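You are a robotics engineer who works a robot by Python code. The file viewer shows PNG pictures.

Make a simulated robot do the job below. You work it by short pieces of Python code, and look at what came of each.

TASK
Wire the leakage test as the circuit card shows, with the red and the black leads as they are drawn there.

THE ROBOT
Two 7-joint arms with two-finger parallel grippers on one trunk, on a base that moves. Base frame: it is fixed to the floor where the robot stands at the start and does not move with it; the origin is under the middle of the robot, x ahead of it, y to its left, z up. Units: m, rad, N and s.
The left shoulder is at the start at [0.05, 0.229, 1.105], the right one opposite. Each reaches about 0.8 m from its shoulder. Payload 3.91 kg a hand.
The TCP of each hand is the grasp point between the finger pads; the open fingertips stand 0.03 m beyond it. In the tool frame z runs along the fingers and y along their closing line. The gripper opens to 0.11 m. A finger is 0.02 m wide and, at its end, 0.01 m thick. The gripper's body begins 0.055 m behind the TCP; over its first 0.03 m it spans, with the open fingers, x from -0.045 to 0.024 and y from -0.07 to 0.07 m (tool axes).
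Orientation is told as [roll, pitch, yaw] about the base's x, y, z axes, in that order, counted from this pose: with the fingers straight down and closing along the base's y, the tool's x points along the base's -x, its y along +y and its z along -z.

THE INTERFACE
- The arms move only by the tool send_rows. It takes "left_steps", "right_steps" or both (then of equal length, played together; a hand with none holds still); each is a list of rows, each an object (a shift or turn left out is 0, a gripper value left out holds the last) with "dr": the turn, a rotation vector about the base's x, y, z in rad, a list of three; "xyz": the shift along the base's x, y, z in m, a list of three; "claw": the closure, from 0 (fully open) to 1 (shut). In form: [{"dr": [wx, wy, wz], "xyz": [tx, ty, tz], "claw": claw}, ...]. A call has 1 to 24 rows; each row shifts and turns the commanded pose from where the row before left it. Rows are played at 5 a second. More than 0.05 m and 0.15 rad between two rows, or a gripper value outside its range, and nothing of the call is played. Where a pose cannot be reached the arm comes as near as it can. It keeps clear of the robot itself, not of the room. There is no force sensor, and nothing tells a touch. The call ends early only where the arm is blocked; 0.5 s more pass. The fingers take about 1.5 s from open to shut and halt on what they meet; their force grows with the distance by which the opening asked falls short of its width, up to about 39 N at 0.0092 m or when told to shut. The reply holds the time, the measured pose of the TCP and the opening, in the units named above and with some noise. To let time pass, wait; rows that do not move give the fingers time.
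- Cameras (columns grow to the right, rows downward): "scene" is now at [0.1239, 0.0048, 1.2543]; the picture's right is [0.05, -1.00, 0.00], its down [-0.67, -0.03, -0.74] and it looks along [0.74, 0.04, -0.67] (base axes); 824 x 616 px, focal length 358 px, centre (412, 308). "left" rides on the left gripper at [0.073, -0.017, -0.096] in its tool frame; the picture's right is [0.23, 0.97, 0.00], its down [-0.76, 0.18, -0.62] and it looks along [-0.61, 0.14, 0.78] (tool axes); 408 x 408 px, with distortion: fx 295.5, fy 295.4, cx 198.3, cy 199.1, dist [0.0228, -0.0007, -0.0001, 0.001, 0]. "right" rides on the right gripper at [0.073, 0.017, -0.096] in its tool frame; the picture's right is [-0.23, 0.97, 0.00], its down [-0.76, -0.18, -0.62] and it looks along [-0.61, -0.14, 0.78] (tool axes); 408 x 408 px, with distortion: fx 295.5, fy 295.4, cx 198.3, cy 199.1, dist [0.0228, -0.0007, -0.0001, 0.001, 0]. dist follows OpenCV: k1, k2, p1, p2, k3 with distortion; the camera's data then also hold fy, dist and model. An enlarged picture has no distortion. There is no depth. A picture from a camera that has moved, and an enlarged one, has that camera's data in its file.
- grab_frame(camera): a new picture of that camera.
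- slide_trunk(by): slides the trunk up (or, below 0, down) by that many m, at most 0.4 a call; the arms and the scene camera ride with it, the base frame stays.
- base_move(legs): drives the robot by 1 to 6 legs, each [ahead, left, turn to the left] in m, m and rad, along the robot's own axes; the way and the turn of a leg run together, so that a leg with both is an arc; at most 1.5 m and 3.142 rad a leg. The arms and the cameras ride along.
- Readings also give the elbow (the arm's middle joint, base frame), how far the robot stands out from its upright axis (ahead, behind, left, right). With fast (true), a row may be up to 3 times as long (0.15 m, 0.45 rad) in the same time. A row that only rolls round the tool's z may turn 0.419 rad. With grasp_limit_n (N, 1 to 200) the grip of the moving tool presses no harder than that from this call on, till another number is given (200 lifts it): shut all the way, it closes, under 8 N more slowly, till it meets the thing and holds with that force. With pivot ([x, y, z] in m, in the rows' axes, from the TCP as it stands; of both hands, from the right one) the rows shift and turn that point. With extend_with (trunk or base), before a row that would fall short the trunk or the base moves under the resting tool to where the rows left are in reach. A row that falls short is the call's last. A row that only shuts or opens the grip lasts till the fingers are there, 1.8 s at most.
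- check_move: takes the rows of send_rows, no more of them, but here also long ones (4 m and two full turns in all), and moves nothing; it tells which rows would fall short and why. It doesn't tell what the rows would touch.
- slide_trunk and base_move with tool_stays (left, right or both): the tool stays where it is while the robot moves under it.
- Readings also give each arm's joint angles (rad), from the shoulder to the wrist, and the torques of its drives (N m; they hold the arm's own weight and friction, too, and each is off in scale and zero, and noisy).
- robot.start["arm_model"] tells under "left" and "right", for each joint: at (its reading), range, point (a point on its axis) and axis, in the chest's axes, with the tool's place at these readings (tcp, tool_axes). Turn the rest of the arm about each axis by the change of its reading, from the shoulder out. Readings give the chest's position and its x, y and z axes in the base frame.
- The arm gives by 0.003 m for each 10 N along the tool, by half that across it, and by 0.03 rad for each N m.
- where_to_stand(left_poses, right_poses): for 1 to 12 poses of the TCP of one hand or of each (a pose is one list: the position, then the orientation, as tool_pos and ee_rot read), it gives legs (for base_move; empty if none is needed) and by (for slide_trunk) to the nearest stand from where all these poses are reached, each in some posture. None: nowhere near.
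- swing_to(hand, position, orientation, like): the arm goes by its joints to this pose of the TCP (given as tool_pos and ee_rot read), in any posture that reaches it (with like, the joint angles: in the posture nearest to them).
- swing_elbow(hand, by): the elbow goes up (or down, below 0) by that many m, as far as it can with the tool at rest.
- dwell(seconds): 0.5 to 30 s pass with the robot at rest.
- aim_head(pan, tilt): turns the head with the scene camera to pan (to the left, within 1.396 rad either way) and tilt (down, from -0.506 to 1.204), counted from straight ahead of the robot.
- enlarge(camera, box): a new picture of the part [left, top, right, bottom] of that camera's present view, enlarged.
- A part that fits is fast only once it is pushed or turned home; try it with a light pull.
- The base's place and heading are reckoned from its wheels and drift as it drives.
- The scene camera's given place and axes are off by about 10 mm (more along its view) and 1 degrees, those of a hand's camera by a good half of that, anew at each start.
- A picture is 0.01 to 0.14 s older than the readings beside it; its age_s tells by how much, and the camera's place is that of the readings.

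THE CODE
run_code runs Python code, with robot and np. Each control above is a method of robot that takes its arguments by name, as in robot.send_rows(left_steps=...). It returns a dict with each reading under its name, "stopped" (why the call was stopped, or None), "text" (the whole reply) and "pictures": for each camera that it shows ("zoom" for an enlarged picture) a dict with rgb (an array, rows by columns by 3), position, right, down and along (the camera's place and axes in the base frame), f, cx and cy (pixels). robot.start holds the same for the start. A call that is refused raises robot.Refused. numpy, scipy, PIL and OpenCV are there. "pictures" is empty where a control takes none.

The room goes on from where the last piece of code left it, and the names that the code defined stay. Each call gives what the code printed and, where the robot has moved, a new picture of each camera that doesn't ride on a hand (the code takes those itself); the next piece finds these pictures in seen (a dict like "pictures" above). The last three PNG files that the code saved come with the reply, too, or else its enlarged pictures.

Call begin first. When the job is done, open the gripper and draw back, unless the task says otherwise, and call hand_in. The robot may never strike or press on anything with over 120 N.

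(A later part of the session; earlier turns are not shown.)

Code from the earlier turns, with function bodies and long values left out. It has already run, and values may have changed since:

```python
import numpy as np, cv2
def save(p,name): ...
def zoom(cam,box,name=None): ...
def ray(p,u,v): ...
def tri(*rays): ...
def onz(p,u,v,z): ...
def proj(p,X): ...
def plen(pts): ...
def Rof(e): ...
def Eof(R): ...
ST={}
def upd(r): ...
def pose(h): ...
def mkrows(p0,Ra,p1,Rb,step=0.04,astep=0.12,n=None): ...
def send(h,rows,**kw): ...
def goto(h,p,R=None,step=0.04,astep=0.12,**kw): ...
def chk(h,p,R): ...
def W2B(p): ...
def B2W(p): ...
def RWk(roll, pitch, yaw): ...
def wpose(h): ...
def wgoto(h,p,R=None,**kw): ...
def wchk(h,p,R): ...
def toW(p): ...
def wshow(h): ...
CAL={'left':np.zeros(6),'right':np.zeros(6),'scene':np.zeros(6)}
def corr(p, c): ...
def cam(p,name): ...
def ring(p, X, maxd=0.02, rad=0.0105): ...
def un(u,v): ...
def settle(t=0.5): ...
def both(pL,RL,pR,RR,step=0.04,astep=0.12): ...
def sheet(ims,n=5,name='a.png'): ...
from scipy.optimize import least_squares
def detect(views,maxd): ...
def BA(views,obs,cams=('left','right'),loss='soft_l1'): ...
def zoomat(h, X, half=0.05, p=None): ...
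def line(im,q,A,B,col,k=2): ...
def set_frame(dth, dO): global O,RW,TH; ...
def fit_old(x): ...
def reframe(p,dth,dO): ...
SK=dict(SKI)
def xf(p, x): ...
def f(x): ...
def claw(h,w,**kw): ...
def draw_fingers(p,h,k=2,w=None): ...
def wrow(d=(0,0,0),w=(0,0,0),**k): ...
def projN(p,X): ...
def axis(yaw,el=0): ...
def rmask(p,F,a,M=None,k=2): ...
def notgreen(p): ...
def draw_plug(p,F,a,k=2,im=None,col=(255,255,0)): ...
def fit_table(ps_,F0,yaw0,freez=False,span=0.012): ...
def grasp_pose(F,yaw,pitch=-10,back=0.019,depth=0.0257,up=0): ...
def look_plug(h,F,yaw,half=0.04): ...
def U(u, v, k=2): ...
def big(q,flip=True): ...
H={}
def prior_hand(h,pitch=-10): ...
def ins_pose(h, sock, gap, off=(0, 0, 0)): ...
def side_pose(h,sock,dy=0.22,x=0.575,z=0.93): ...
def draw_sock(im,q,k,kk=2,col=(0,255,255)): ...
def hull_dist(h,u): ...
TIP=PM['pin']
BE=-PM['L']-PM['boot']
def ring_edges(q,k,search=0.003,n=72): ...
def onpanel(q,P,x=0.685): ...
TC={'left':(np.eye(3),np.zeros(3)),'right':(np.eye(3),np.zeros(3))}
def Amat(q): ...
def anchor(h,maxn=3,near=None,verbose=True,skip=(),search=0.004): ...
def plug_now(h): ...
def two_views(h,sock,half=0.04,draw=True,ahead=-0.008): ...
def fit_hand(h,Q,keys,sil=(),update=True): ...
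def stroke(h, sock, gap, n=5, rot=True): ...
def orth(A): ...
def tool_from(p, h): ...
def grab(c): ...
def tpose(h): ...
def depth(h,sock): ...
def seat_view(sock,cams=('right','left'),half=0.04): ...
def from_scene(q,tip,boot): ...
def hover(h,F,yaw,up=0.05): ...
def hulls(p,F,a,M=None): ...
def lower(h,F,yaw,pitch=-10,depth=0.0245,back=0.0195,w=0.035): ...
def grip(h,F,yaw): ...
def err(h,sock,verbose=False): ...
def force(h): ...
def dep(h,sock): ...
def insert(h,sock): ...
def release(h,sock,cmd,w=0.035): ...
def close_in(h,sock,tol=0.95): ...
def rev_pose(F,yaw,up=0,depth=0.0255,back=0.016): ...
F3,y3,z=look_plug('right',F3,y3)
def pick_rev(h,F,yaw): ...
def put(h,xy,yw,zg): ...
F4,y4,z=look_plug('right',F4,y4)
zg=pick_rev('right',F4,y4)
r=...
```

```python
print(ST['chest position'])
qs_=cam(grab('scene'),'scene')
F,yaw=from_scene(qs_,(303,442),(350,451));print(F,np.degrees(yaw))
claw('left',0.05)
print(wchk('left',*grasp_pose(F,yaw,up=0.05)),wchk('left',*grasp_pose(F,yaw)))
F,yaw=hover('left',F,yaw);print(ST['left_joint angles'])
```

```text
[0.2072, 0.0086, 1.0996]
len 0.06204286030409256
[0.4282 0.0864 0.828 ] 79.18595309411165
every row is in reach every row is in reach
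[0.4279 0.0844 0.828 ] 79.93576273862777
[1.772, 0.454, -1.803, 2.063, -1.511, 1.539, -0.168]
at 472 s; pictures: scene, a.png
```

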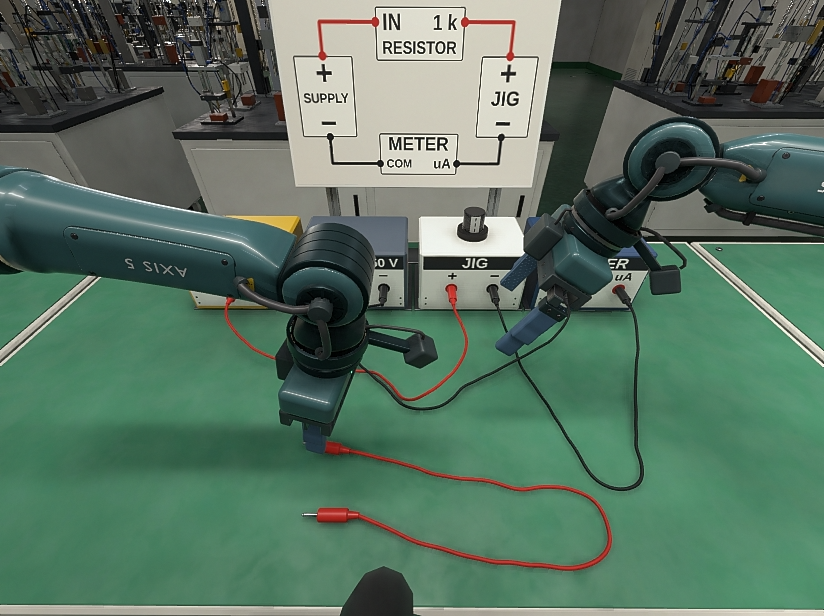

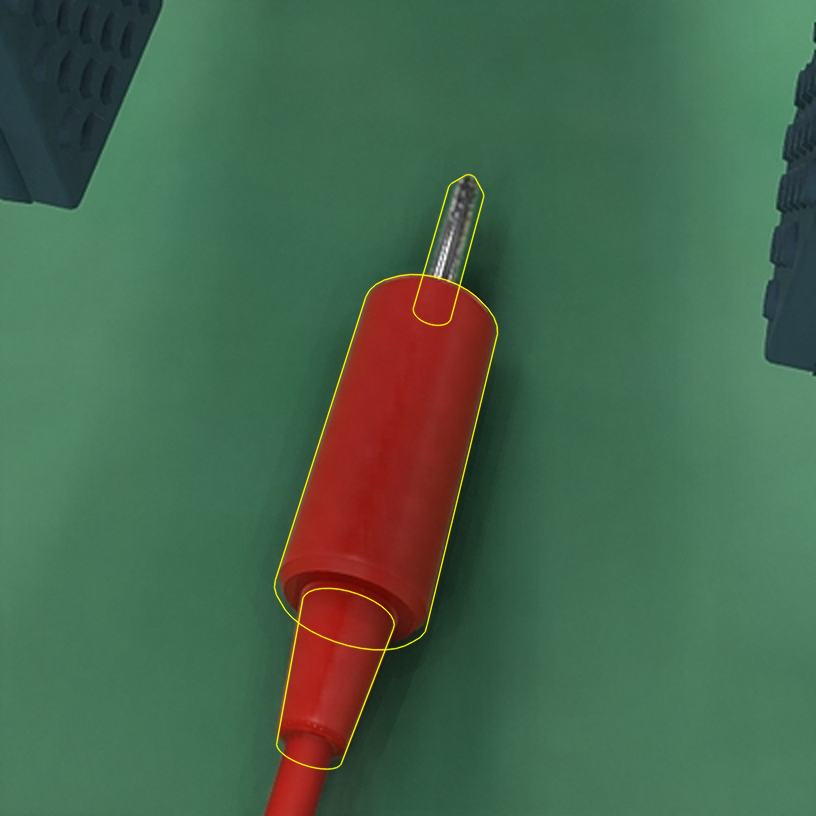

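```python
F,yaw,z=lower('left',F,yaw,-10,depth=0.024,back=0.019)
grip('left',F,yaw);H['left']['F']+=np.array([-0.0012,-0.0003,0.001])
send('left',[wrow((0,0,0.005))]*2+[wrow((0.005,0.005,0.015))]*4)
P,R=ins_pose('left','S+',0.025)
wgoto('left',[0.52,0.13,0.92],RWk(0,-10,25),step=0.025,astep=0.1)
wgoto('left',P+[-0.03,0,0.008],R,step=0.02,astep=0.1);wgoto('left',P,R,step=0.01)
wgoto('right',*side_pose('right','S+',z=0.945,dy=0.23));settle()
Q=two_views('left','S+',0.04)
```

```text
[0.4277 0.0838 0.828 ] 79.73433127609097
target [0.4236 0.061  0.8516] cam [0.4249 0.061  0.8542] read [0.4228 0.0622 0.8531] plug in tool [-0.0195  0.0006  0.03  ] 79.97210664858805 [11.87, 0.21, 4.65, 0.72, -0.03, 0.25, -0.07]
left [0.4224 0.0622 0.853 ] [ 0.23 -9.8  79.45] 0.0125
{'F': array([-0.02  ,  0.    ,  0.0298]), 'a': array([-0.9855,  0.    ,  0.1697])}
left [('E', 72, -0.01, 0.04), ('10k', 72, 0.0, 0.06), ('1k', 39, 0.06, 0.16)] corr [-0.4  0.6 -2.8  0.5  0.4 -0.3  0.1]
right [('E', 72, 0.05, 0.2), ('S-', 55, -0.03, 0.26), ('1k', 13, 0.25, 1.24)] corr [-3.1 -1.2  3.4  1.9 -2.5 -1.9  0.1]
tip-sock mm [-26.6   1.9  -0.2]
at 486 s; pictures: scene, a.png
```

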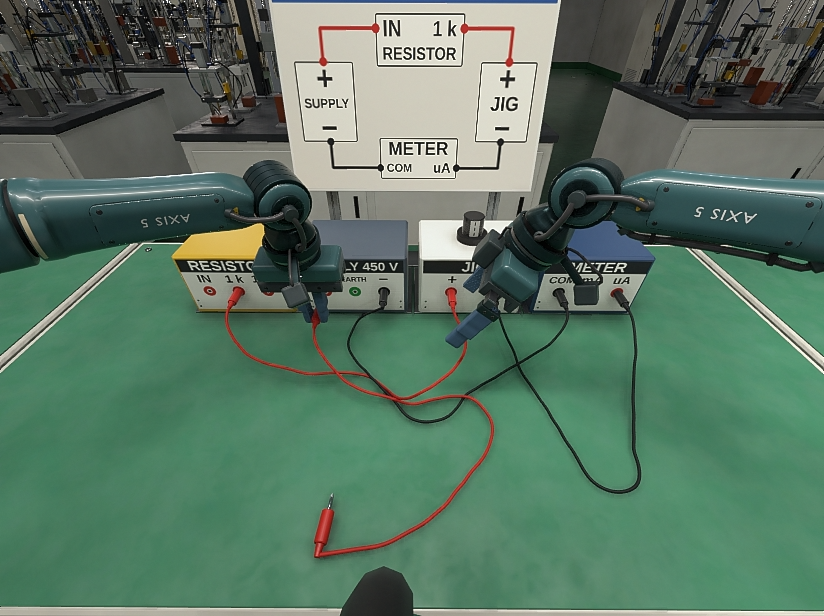

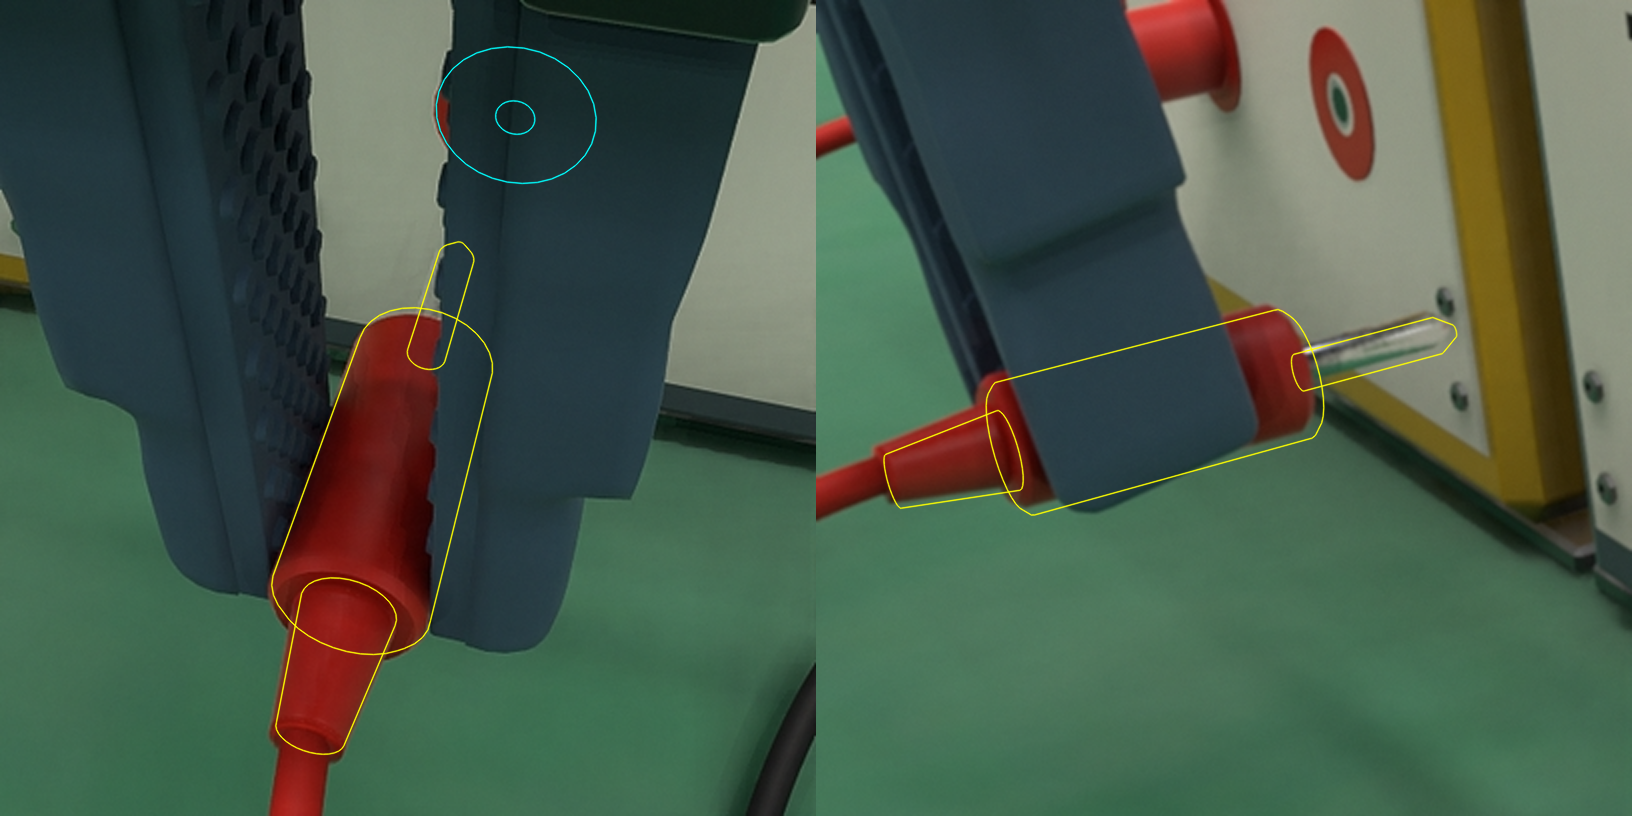

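```python
SKIP=['1k','J+']
def anchor(h,maxn=3,near=None,verbose=True,skip=(),search=0.004):
    skip=tuple(skip)+tuple(SKIP)
    p=grab(h);q=cam(p,h);x=np.zeros(7)
    # coarse step on whole rings
    c0=[(k,ring(q,X,0.008)) for k,X in SK.items() if k not in skip];c0=[(k,b[0]) for k,b in c0 if b]
    if c0:
        x[:6]=least_squares(lambda x:np.concatenate([(proj(corr(toW(p),CAL[h]+x),SK[k])-uv)/0.4 for k,uv in c0]+[x[:3]/0.003,x[3:]/0.0015]),np.zeros(6),x_scale=0.001,loss='soft_l1').x
    q1=corr(toW(p),CAL[h]+x[:6])
    c=[k for k in SK if k not in skip and (SK[k]-q['position'])@q['along']>0.03 and len(ring_edges(q1,k,search))>=6]
    if near is not None: c.sort(key=lambda k:np.linalg.norm(SK[k]-SK[near]))
    zs=[(k,zoomat(h,SK[k],0.025,p)) for k in c[:maxn]];ob=[]
    for se in(search,0.0022):
        ob=[(k,z,ring_edges(corr(z,CAL[h]+x[:6]),k,se)) for k,z in zs];ob=[o for o in ob if len(o[2])>=8]
        if not ob: print('no ring edges',h); break
        def f(x):
            r=[(np.linalg.norm(onpanel(corr(z,CAL[h]+x[:6]),P)-SK[k],axis=1)-0.0104-x[6])/0.0008 for k,z,P in ob]
            return np.concatenate(r+[x[:3]/0.003,x[3:6]/0.0015,x[6:]/0.0002])
        s=least_squares(f,x,x_scale=0.001,loss='soft_l1');x=s.x
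    if verbose and ob:
        n=np.cumsum([0]+[len(o[2]) for o in ob])
        print(h,[(o[0],len(o[2]),round(float(s.fun[n[i]:n[i+1]].mean()*.8),2),round(float(s.fun[n[i]:n[i+1]].std()*.8),2)) for i,o in enumerate(ob)],'corr',(s.x*1000).round(1))
    C=CAL[h]+x[:6];q2=corr(toW(p),C);Rc=Amat(q2)@Amat(q).T;TC[h]=(Rc,q2['position']-Rc@q['position'])
    return C,p
stroke('left','S+',0.012)
Q=two_views('left','S+',0.042,ahead=-0.004)
```

```text
left [('S+', 23, 0.0, 0.03), ('E', 72, 0.0, 0.04), ('10k', 72, 0.02, 0.06)] corr [-0.1  0.2 -1.9  0.7  0.1 -0.3  0.1]
right [('S+', 72, 0.01, 0.11), ('E', 72, 0.03, 0.09), ('S-', 50, -0.01, 0.14)] corr [ 0.8  2.8 -0.5  0.5 -1.4 -2.1  0.2]
tip-sock mm [-12.4   0.1  -0.6]
at 488 s; pictures: scene, a.png
```

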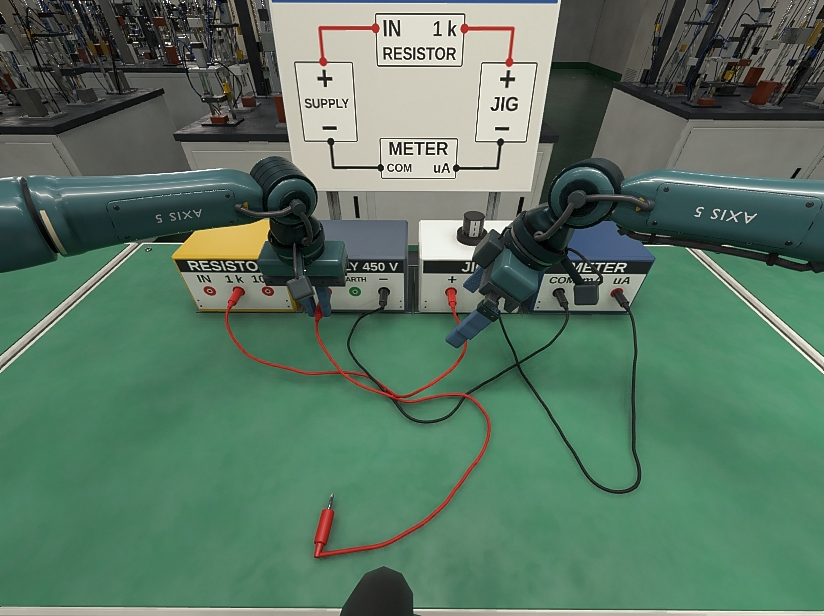

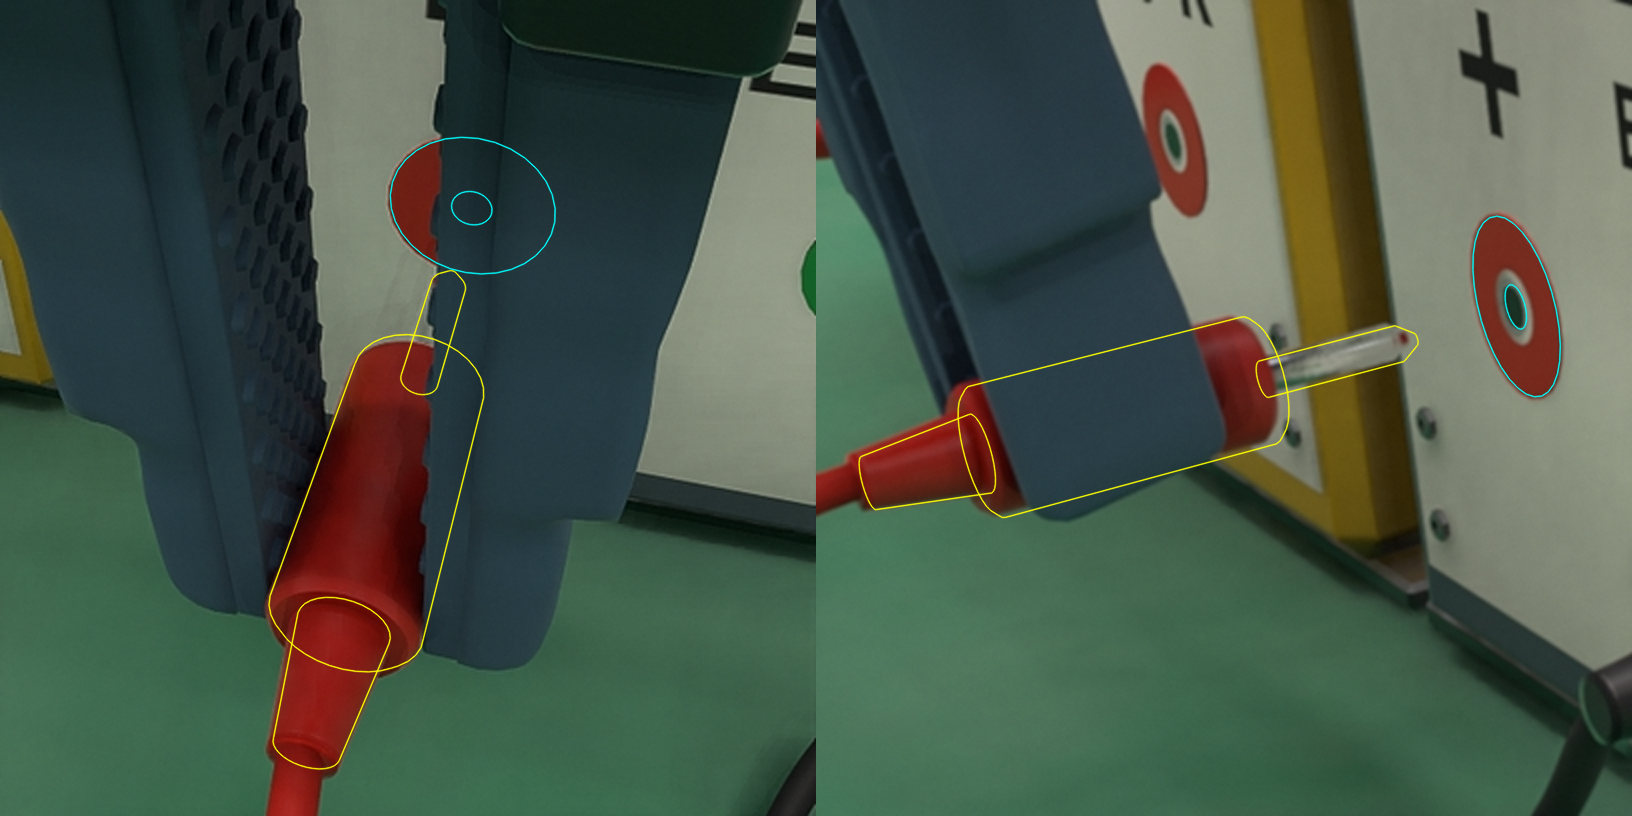

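```python
F,a=fit_hand('left',Q,[(1,TIP,1409,338),(1,BE,855,479),(0,BE,302,757)],[(0,1,406,341),(0,1,357,362),(0,1,267,612),(1,1,1277,405),(1,1,1200,326),(1,1,1240,448),(1,1,997,513),(0,2,281,690),(0,2,367,702)])
stroke('left','S+',0.007,n=3)
Q=two_views('left','S+',0.035,ahead=0.0)
```

```text
d [-1.26 -0.32  0.44 -0.19 -0.4 ] res [ 1.7 -1.  -0.2  0.  -0.7 -0.5  1.2 -0.5  0.4  0.6  1.6  1.4  0.3 -0.3
 -0.8 -0.6 -0.2]
tip [0.6713 0.1147 0.8756] yaw,el [-0.42 -0.71]
{'F': array([-0.0201, -0.0006,  0.0301]), 'a': array([-0.9841, -0.0038,  0.1775])}
left [('S+', 24, -0.01, 0.03), ('E', 72, -0.0, 0.04), ('10k', 72, 0.03, 0.06)] corr [-0.2  0.4 -1.7  1.5  0.2 -1.3  0.1]
right [('S+', 72, 0.02, 0.11), ('E', 72, 0.02, 0.08), ('S-', 54, -0.01, 0.14)] corr [ 0.8  2.7 -0.6  0.5 -1.4 -2.2  0.2]
tip-sock mm [-7.3 -0.2  1. ]
at 489 s; pictures: scene, a.png
```

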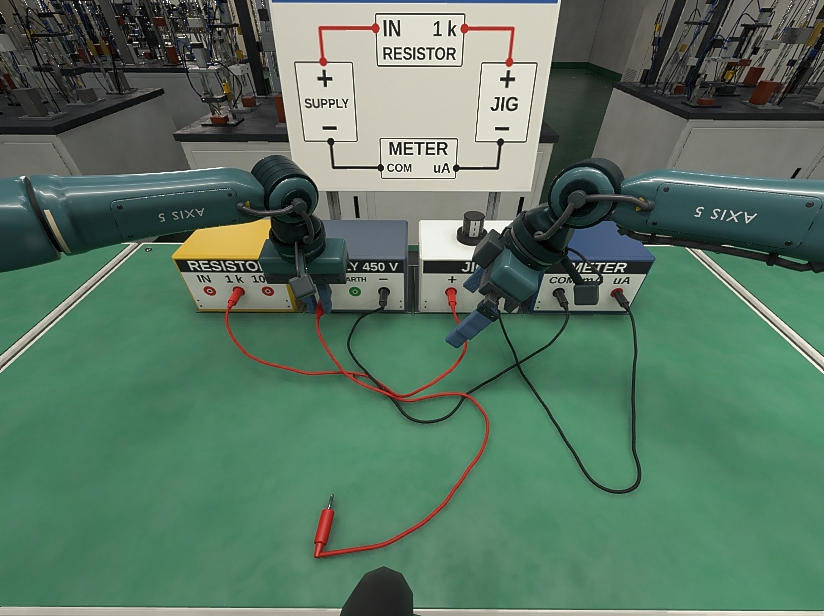

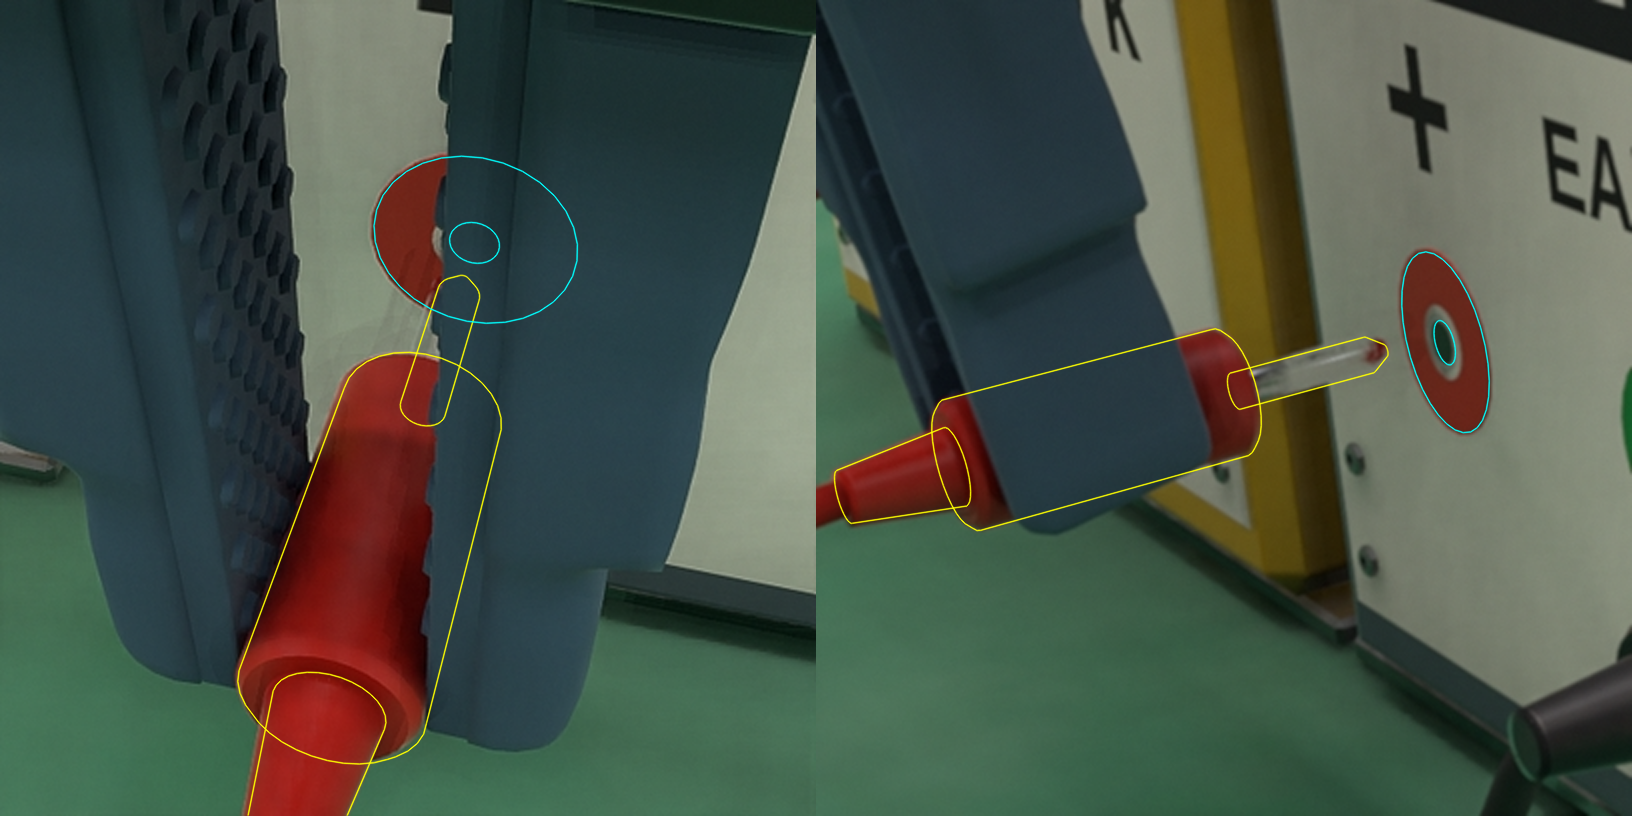

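```python
ok=False
if close_in('left','S+'):
    ok,cmd=insert('left','S+');print(ok)
Q=two_views('left','S+',0.03,ahead=0.0)
```

```text
tip [-1.9 -0.1 -0.7] yaw/el [0.1 0.2]
cmd 6.0 [ 5.3 -0.7  0. ] N 2.9
cmd 11.0 [ 9.4 -0.6  0.1] N 3.2
cmd 15.0 [12.2 -0.7  0. ] N 7.3
cmd 18.0 [13.5 -0.6  0.1] N 11.3
cmd 20.5 [17.  -0.6  0.1] N 8.7
cmd 22.5 [17.8 -0.6  0.1] N 10.5
cmd 24.0 [17.8 -0.6  0. ] N 14.6
cmd 25.5 [17.9 -0.6 -0. ] N 16.9
True
left [('E', 72, -0.01, 0.05), ('10k', 72, 0.03, 0.08)] corr [-0.2  0.3 -2.5  1.   0.3 -1.1  0.1]
right [('S+', 25, -0.01, 0.06), ('E', 72, 0.04, 0.1), ('S-', 55, 0.01, 0.22)] corr [ 1.6  0.8 -0.5  0.  -1.5 -0.9  0.2]
tip-sock mm [17.9 -0.6 -0. ]
at 500 s; pictures: scene, a.png
```

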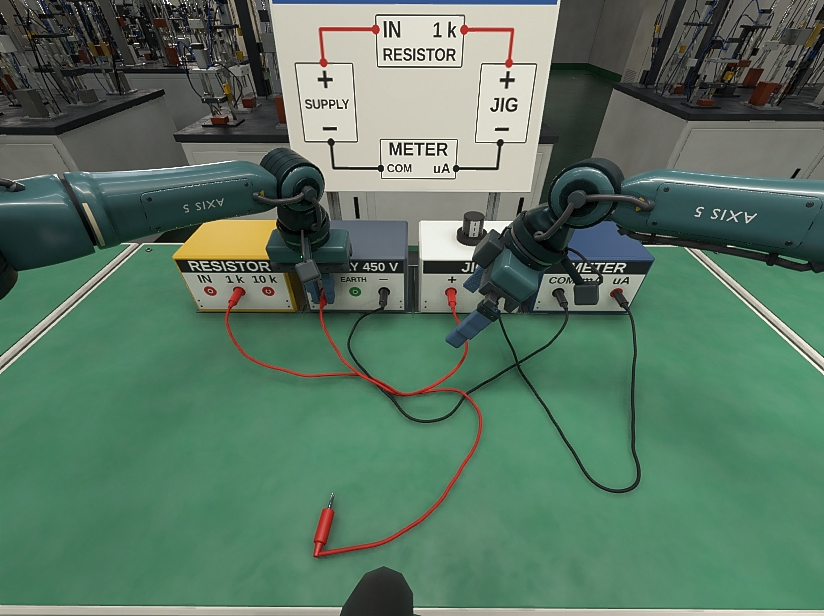

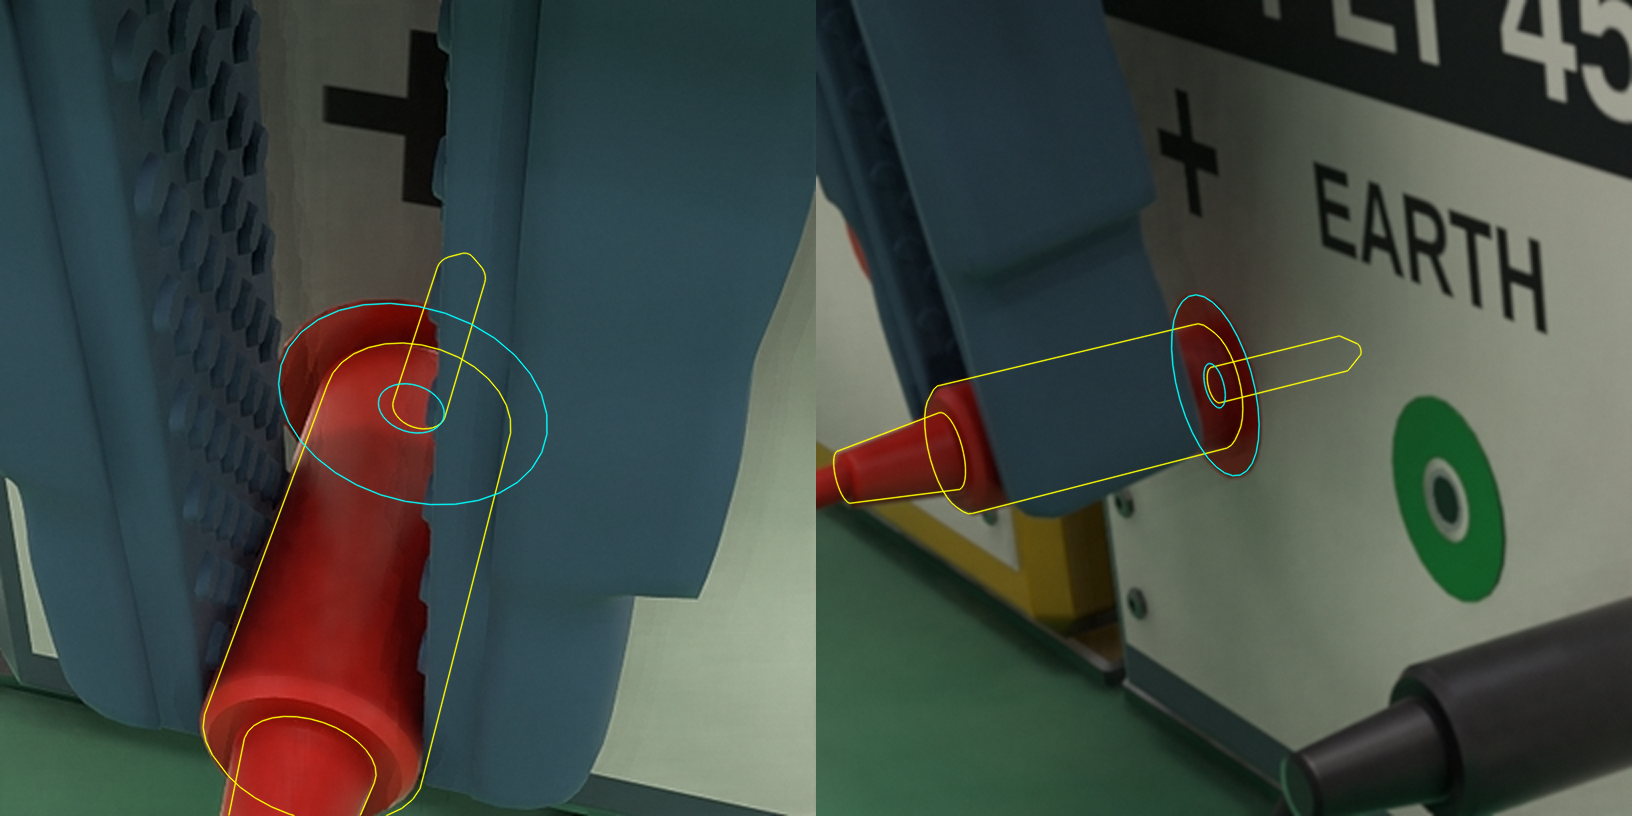

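```python
release('left','S+',cmd)
seat_view('S+',('left','right'));SKIP.append('S+')
qs_=cam(grab('scene'),'scene')
F,yaw=from_scene(qs_,(333,492),(317,556));print(F,np.degrees(yaw))
print(wchk('left',*grasp_pose(F,yaw,up=0.05)),wchk('left',*grasp_pose(F,yaw)))
```

```text
pull [17.8 -0.6  0.2] 4.3 [ 0.04  0.28 -0.57  0.67  0.42  0.81  0.07]
back [17.8 -0.6  0.1] 3.0
left [0.6182 0.1157 0.9648] [  0.11 -10.77   0.04] 0.0355
left [('S+', 53, 0.01, 0.08), ('E', 41, 0.02, 0.04), ('10k', 60, 0.01, 0.06)] corr [-0.7  0.9 -1.4  1.2  0.4  0.5  0.1]
right [('S+', 57, 0.02, 0.14), ('E', 72, 0.04, 0.1), ('S-', 53, -0.03, 0.14)] corr [ 0.1  2.8 -0.9  0.8 -0.  -1.3  0.2]
len 0.062318757325440996
[0.3541 0.0582 0.828 ] -5.240941872677216
every row is in reach every row is in reach
at 506 s; pictures: scene, a.png
```

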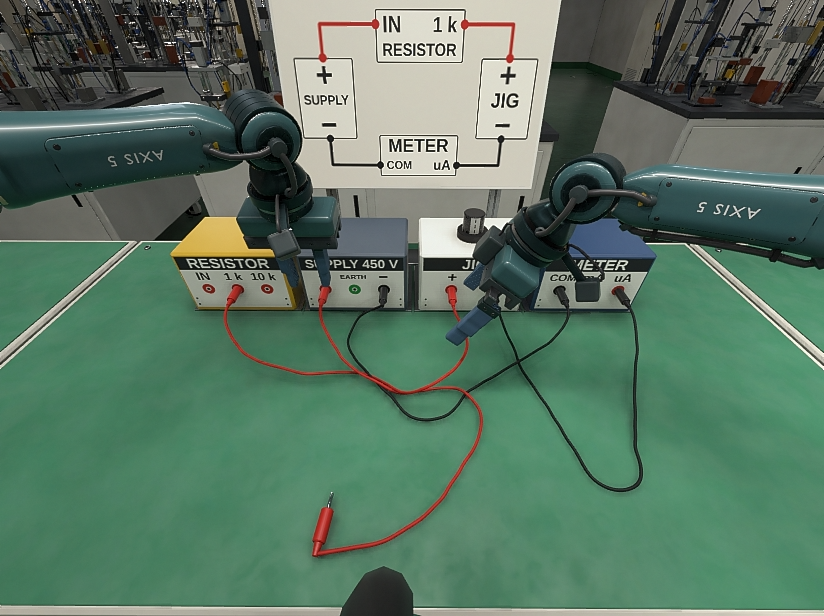

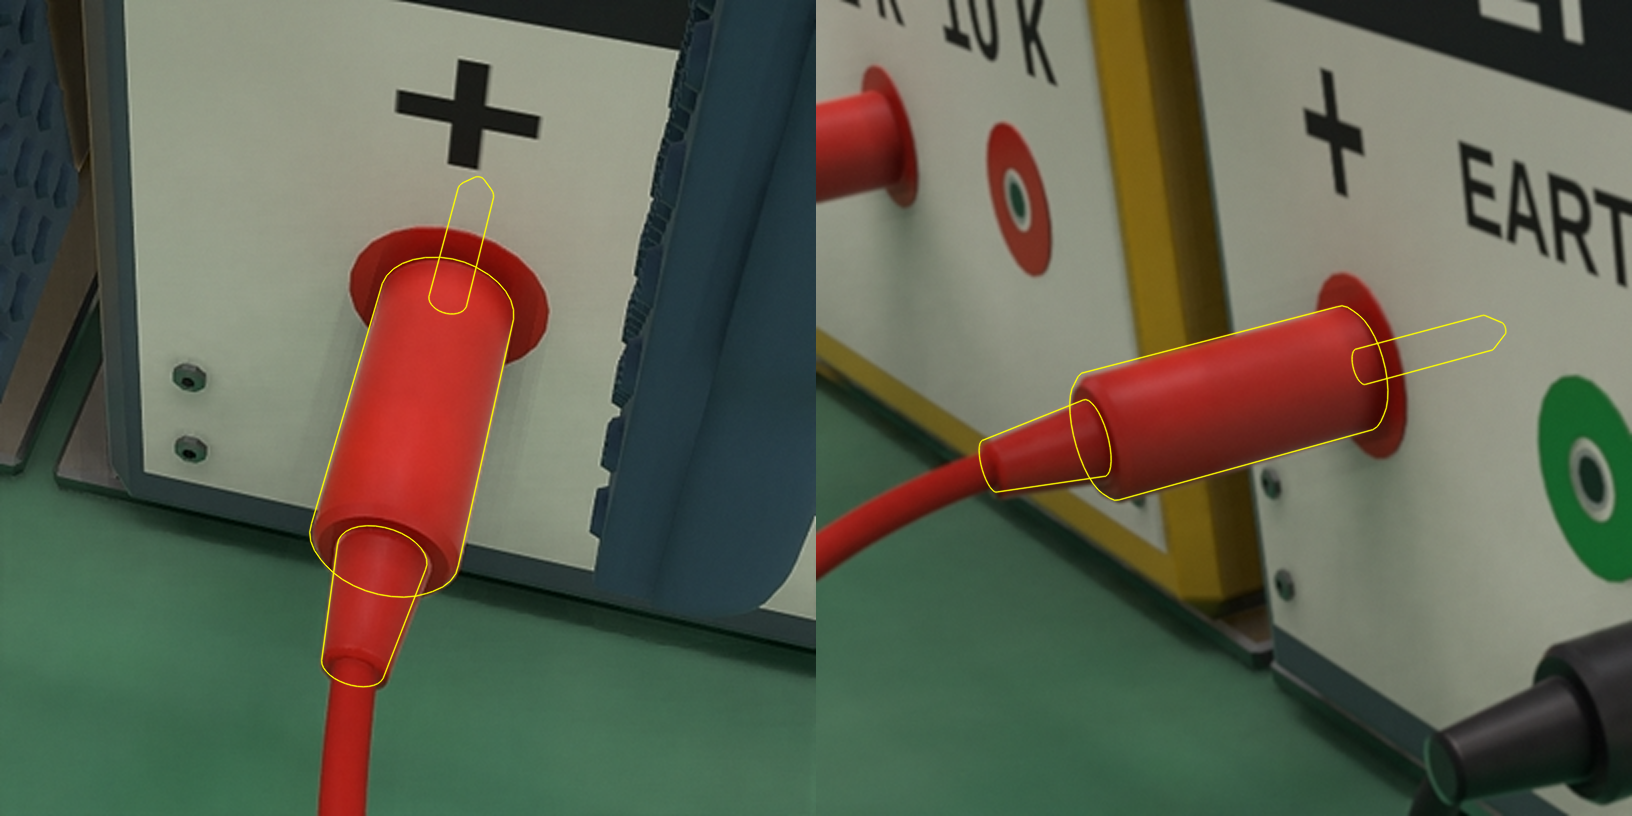

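```python
claw('left',0.05)
wgoto('left',[0.42,0.08,0.92],RWk(0,-5,-5))
wgoto('left',*grasp_pose(F,yaw,-5,up=0.035),step=0.015);settle()
F,yaw,z=look_plug('left',F,yaw);print(F,np.degrees(yaw),ST['left_joint torques']);sheet([draw_plug(z,F,axis(yaw))[::-1,::-1]],1)
```

```text
[0.3532 0.0591 0.828 ] -6.644832167138373 [9.55, -0.1, 3.67, 0.46, -0.07, 0.1, -0.08]
at 510 s; pictures: scene, a.png
```

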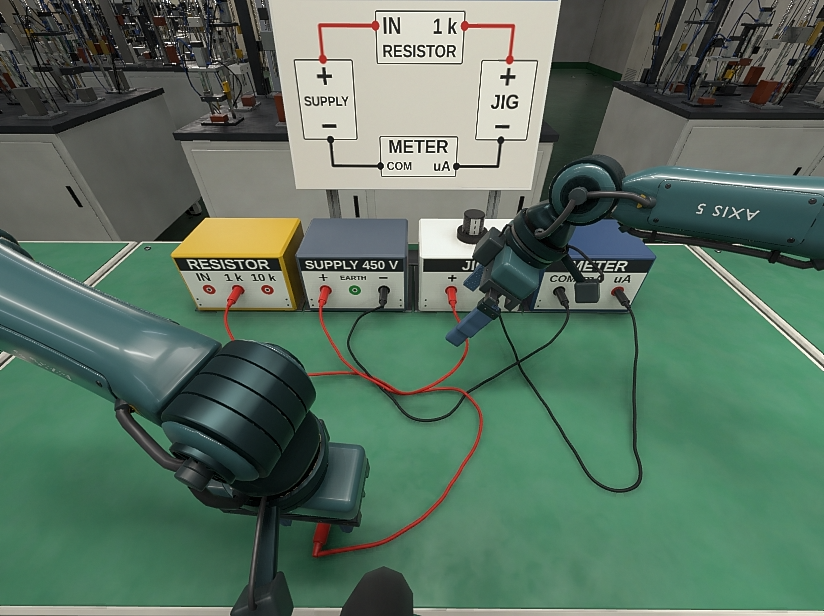

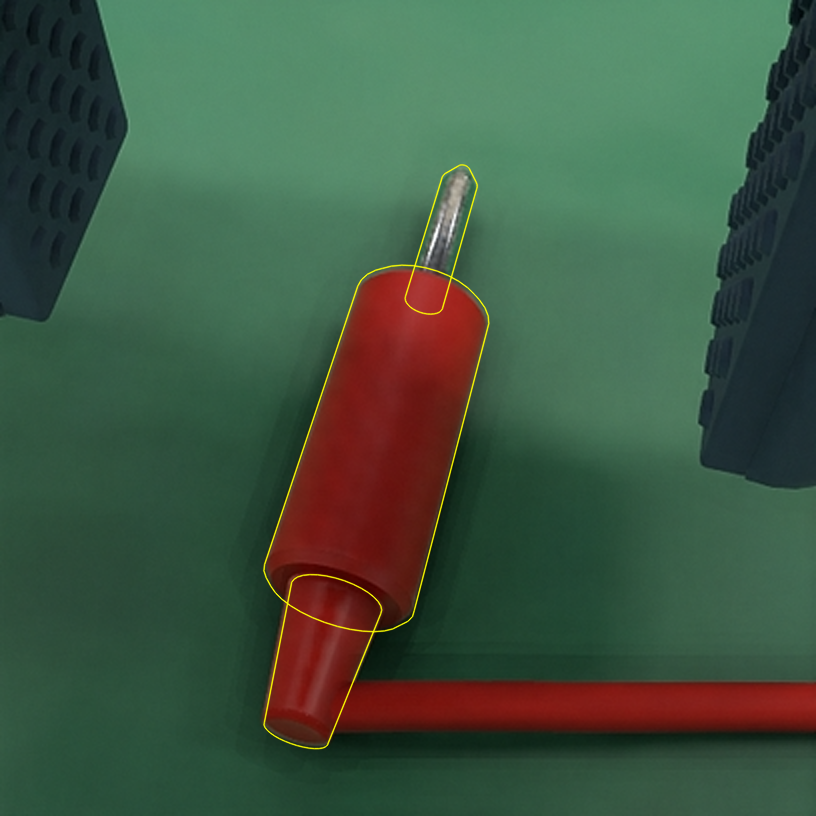

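```python
F,yaw,z=lower('left',F,yaw,-5,depth=0.024,back=0.0185,w=0.03)
grip('left',F,yaw);H['left']['F']+=np.array([-0.0005,-0.0004,0.001])
z2=corr(zoomat('left',F-axis(yaw)*0.013,0.04),CAL['left'])
sheet([big(z),draw_plug(z2,*plug_now('left'))[::-1,::-1]],2)
```

```text
[0.3533 0.059  0.828 ] -6.691625076855004
target [0.3328 0.0614 0.8519] cam [0.3334 0.0617 0.8528] read [0.3339 0.0625 0.8527] plug in tool [-0.0173 -0.0012  0.0264] -6.906865382126214 [9.53, 0.32, 3.67, 1.39, -0.09, 0.13, -0.06]
left [0.3339 0.0625 0.8527] [ 0.06 -5.1  -6.78] 0.0119
{'F': array([-0.0173,  0.    ,  0.0264]), 'a': array([-0.996 ,  0.    ,  0.0889])}
at 515 s; pictures: scene, a.png
```

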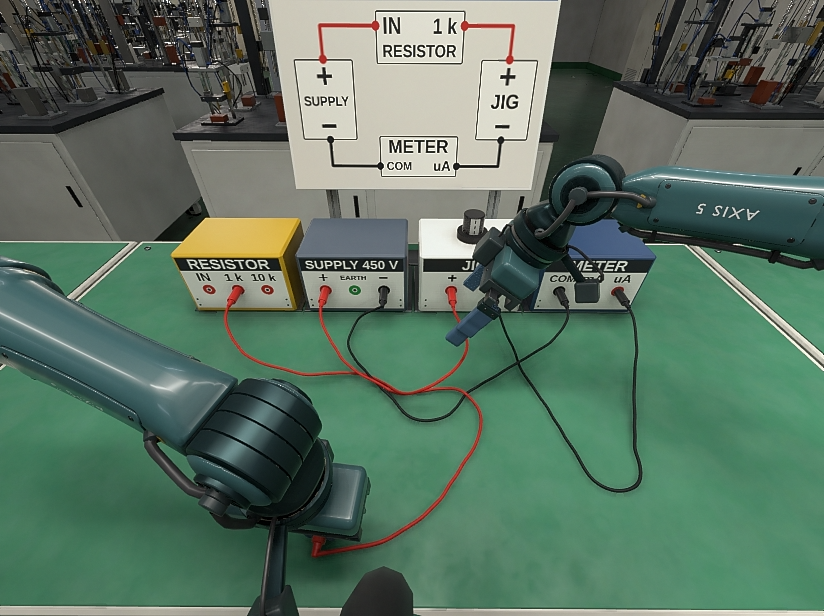

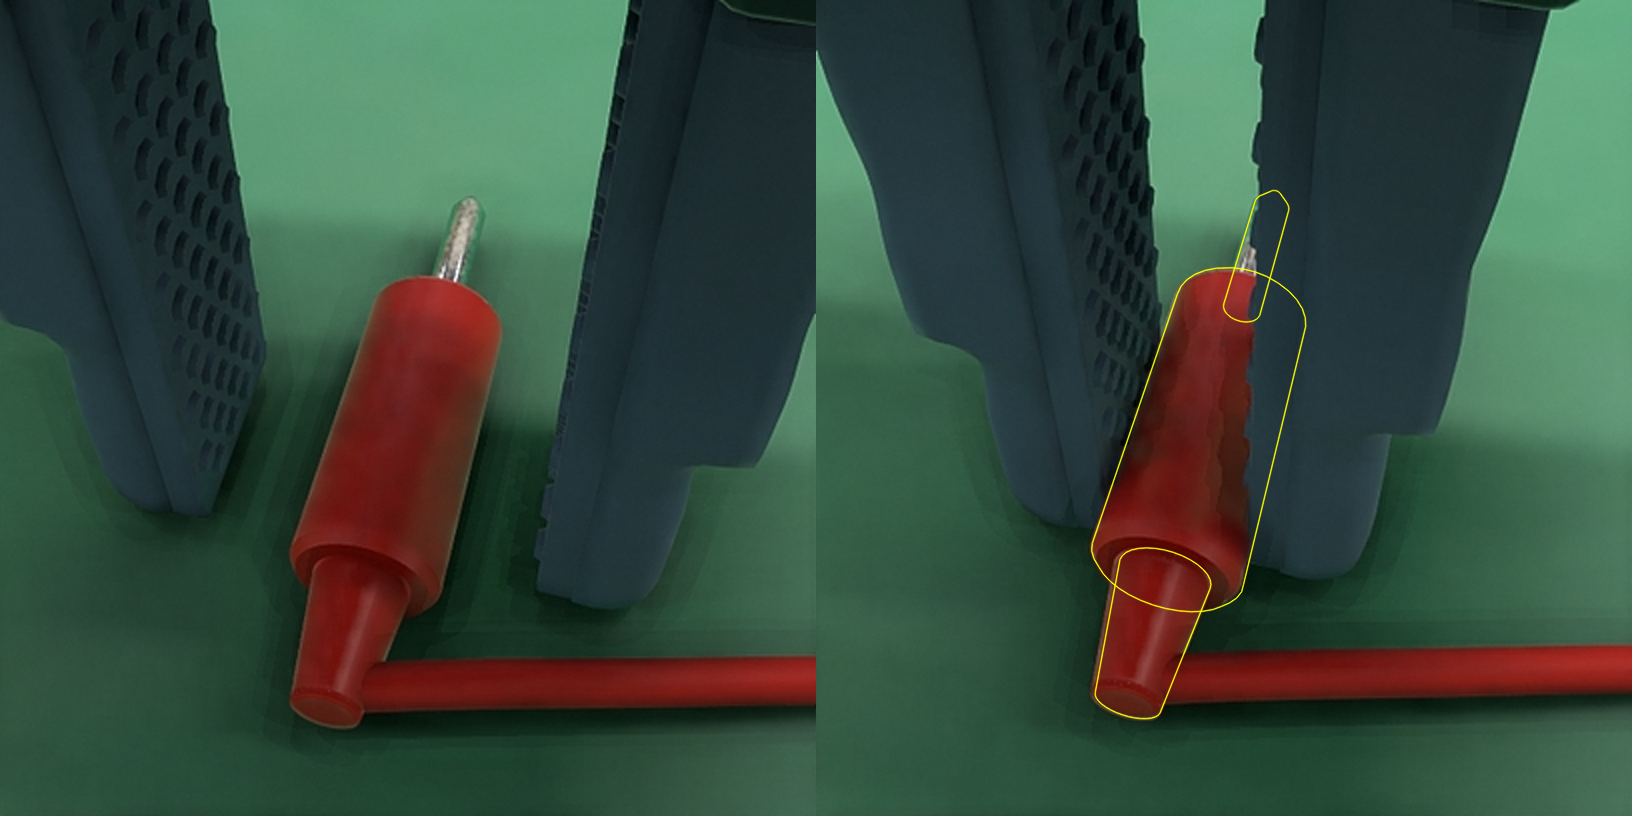

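```python
send('left',[wrow((0.002,0,0.005))]*2+[wrow((0.008,0.008,0.014))]*4)
P,R=ins_pose('left','IN',0.022)
for p_ in([0.38,0.26,0.92],[0.44,0.37,0.92],[0.53,0.34,0.915]):
    wgoto('left',p_,RWk(0,-5,0),step=0.022)
wgoto('left',P+[-0.03,0,0.005],R,step=0.02,astep=0.1);wgoto('left',P,R,step=0.01)
wgoto('right',[0.55,-0.03,0.97],RWk(0,-30,-287))
print(wchk('right',*side_pose('right','IN',z=0.955,dy=0.24)))
wgoto('right',*side_pose('right','IN',z=0.955,dy=0.24));settle()
Q=two_views('left','IN',0.04)
```

```text
every row is in reach
left [('IN', 12, -0.01, 0.06)] corr [ 0.6  0.3 -0.   0.4 -1.   0.1 -0. ]
right [('IN', 62, 0.06, 0.12), ('10k', 72, 0.0, 0.12), ('E', 72, -0.02, 0.05)] corr [ 0.3  4.5 -0.9 -0.1 -0.8 -1.1  0.2]
tip-sock mm [-22.3   0.3   1.1]
at 527 s; pictures: scene, a.png
```

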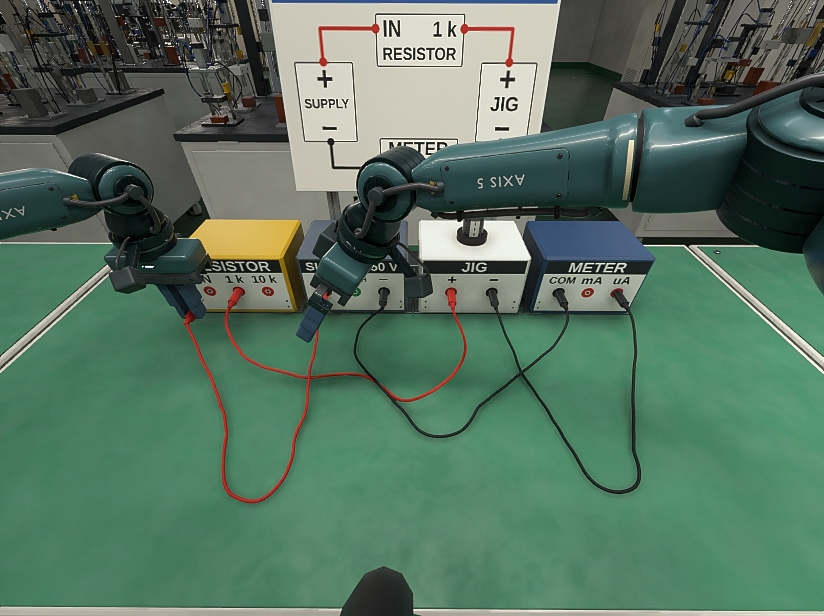

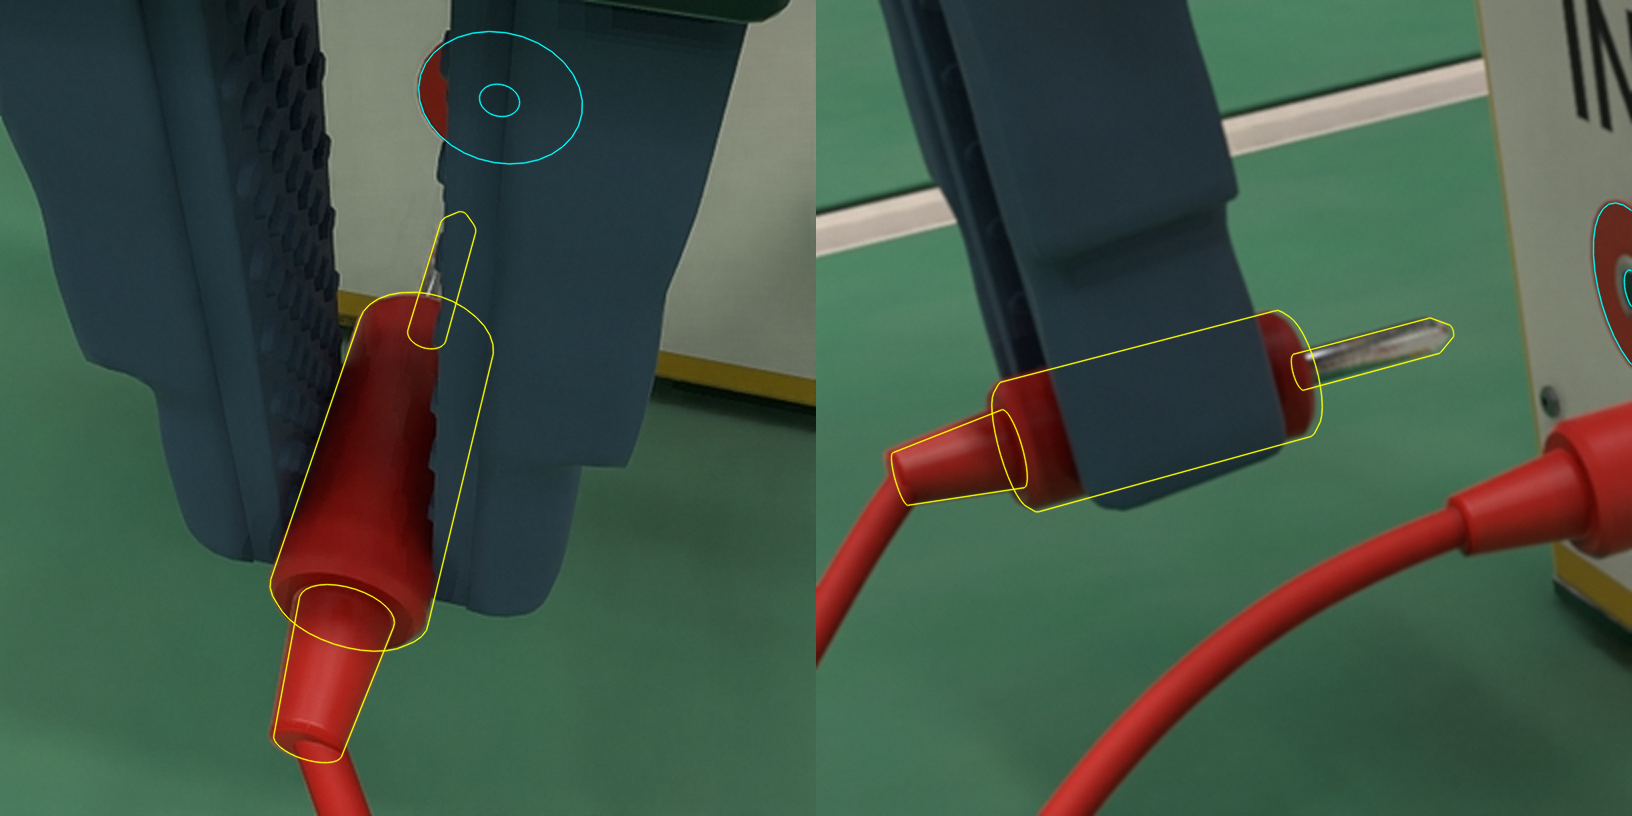

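```python
_anchor=anchor;SKIP=[]
def anchor(h,**kw):
    if h=='right': kw['skip']=('1k','S+','J+')
    return _anchor(h,**kw)
err('left','IN',True)
stroke('left','IN',0.008)
Q=two_views('left','IN',0.04,ahead=-0.004)
```

```text
left [('IN', 12, -0.06, 0.02), ('1k', 49, 0.02, 0.04)] corr [ 0.6  0.3 -0.   0.4 -1.2 -0.4  0. ]
tip [-22.8   0.2   1.3] yaw/el [ 0.1 -0.2]
left [('IN', 30, -0.03, 0.13), ('1k', 49, 0.03, 0.05)] corr [-0.   0.5 -0.1  1.2 -0.3 -1.4  0. ]
right [('IN', 62, 0.07, 0.13), ('10k', 72, -0.0, 0.12), ('E', 72, -0.03, 0.06)] corr [ 0.2  4.5 -0.9 -0.2 -0.8 -1.1  0.2]
tip-sock mm [-7.6 -1.3  0.7]
at 529 s; pictures: scene, a.png
```

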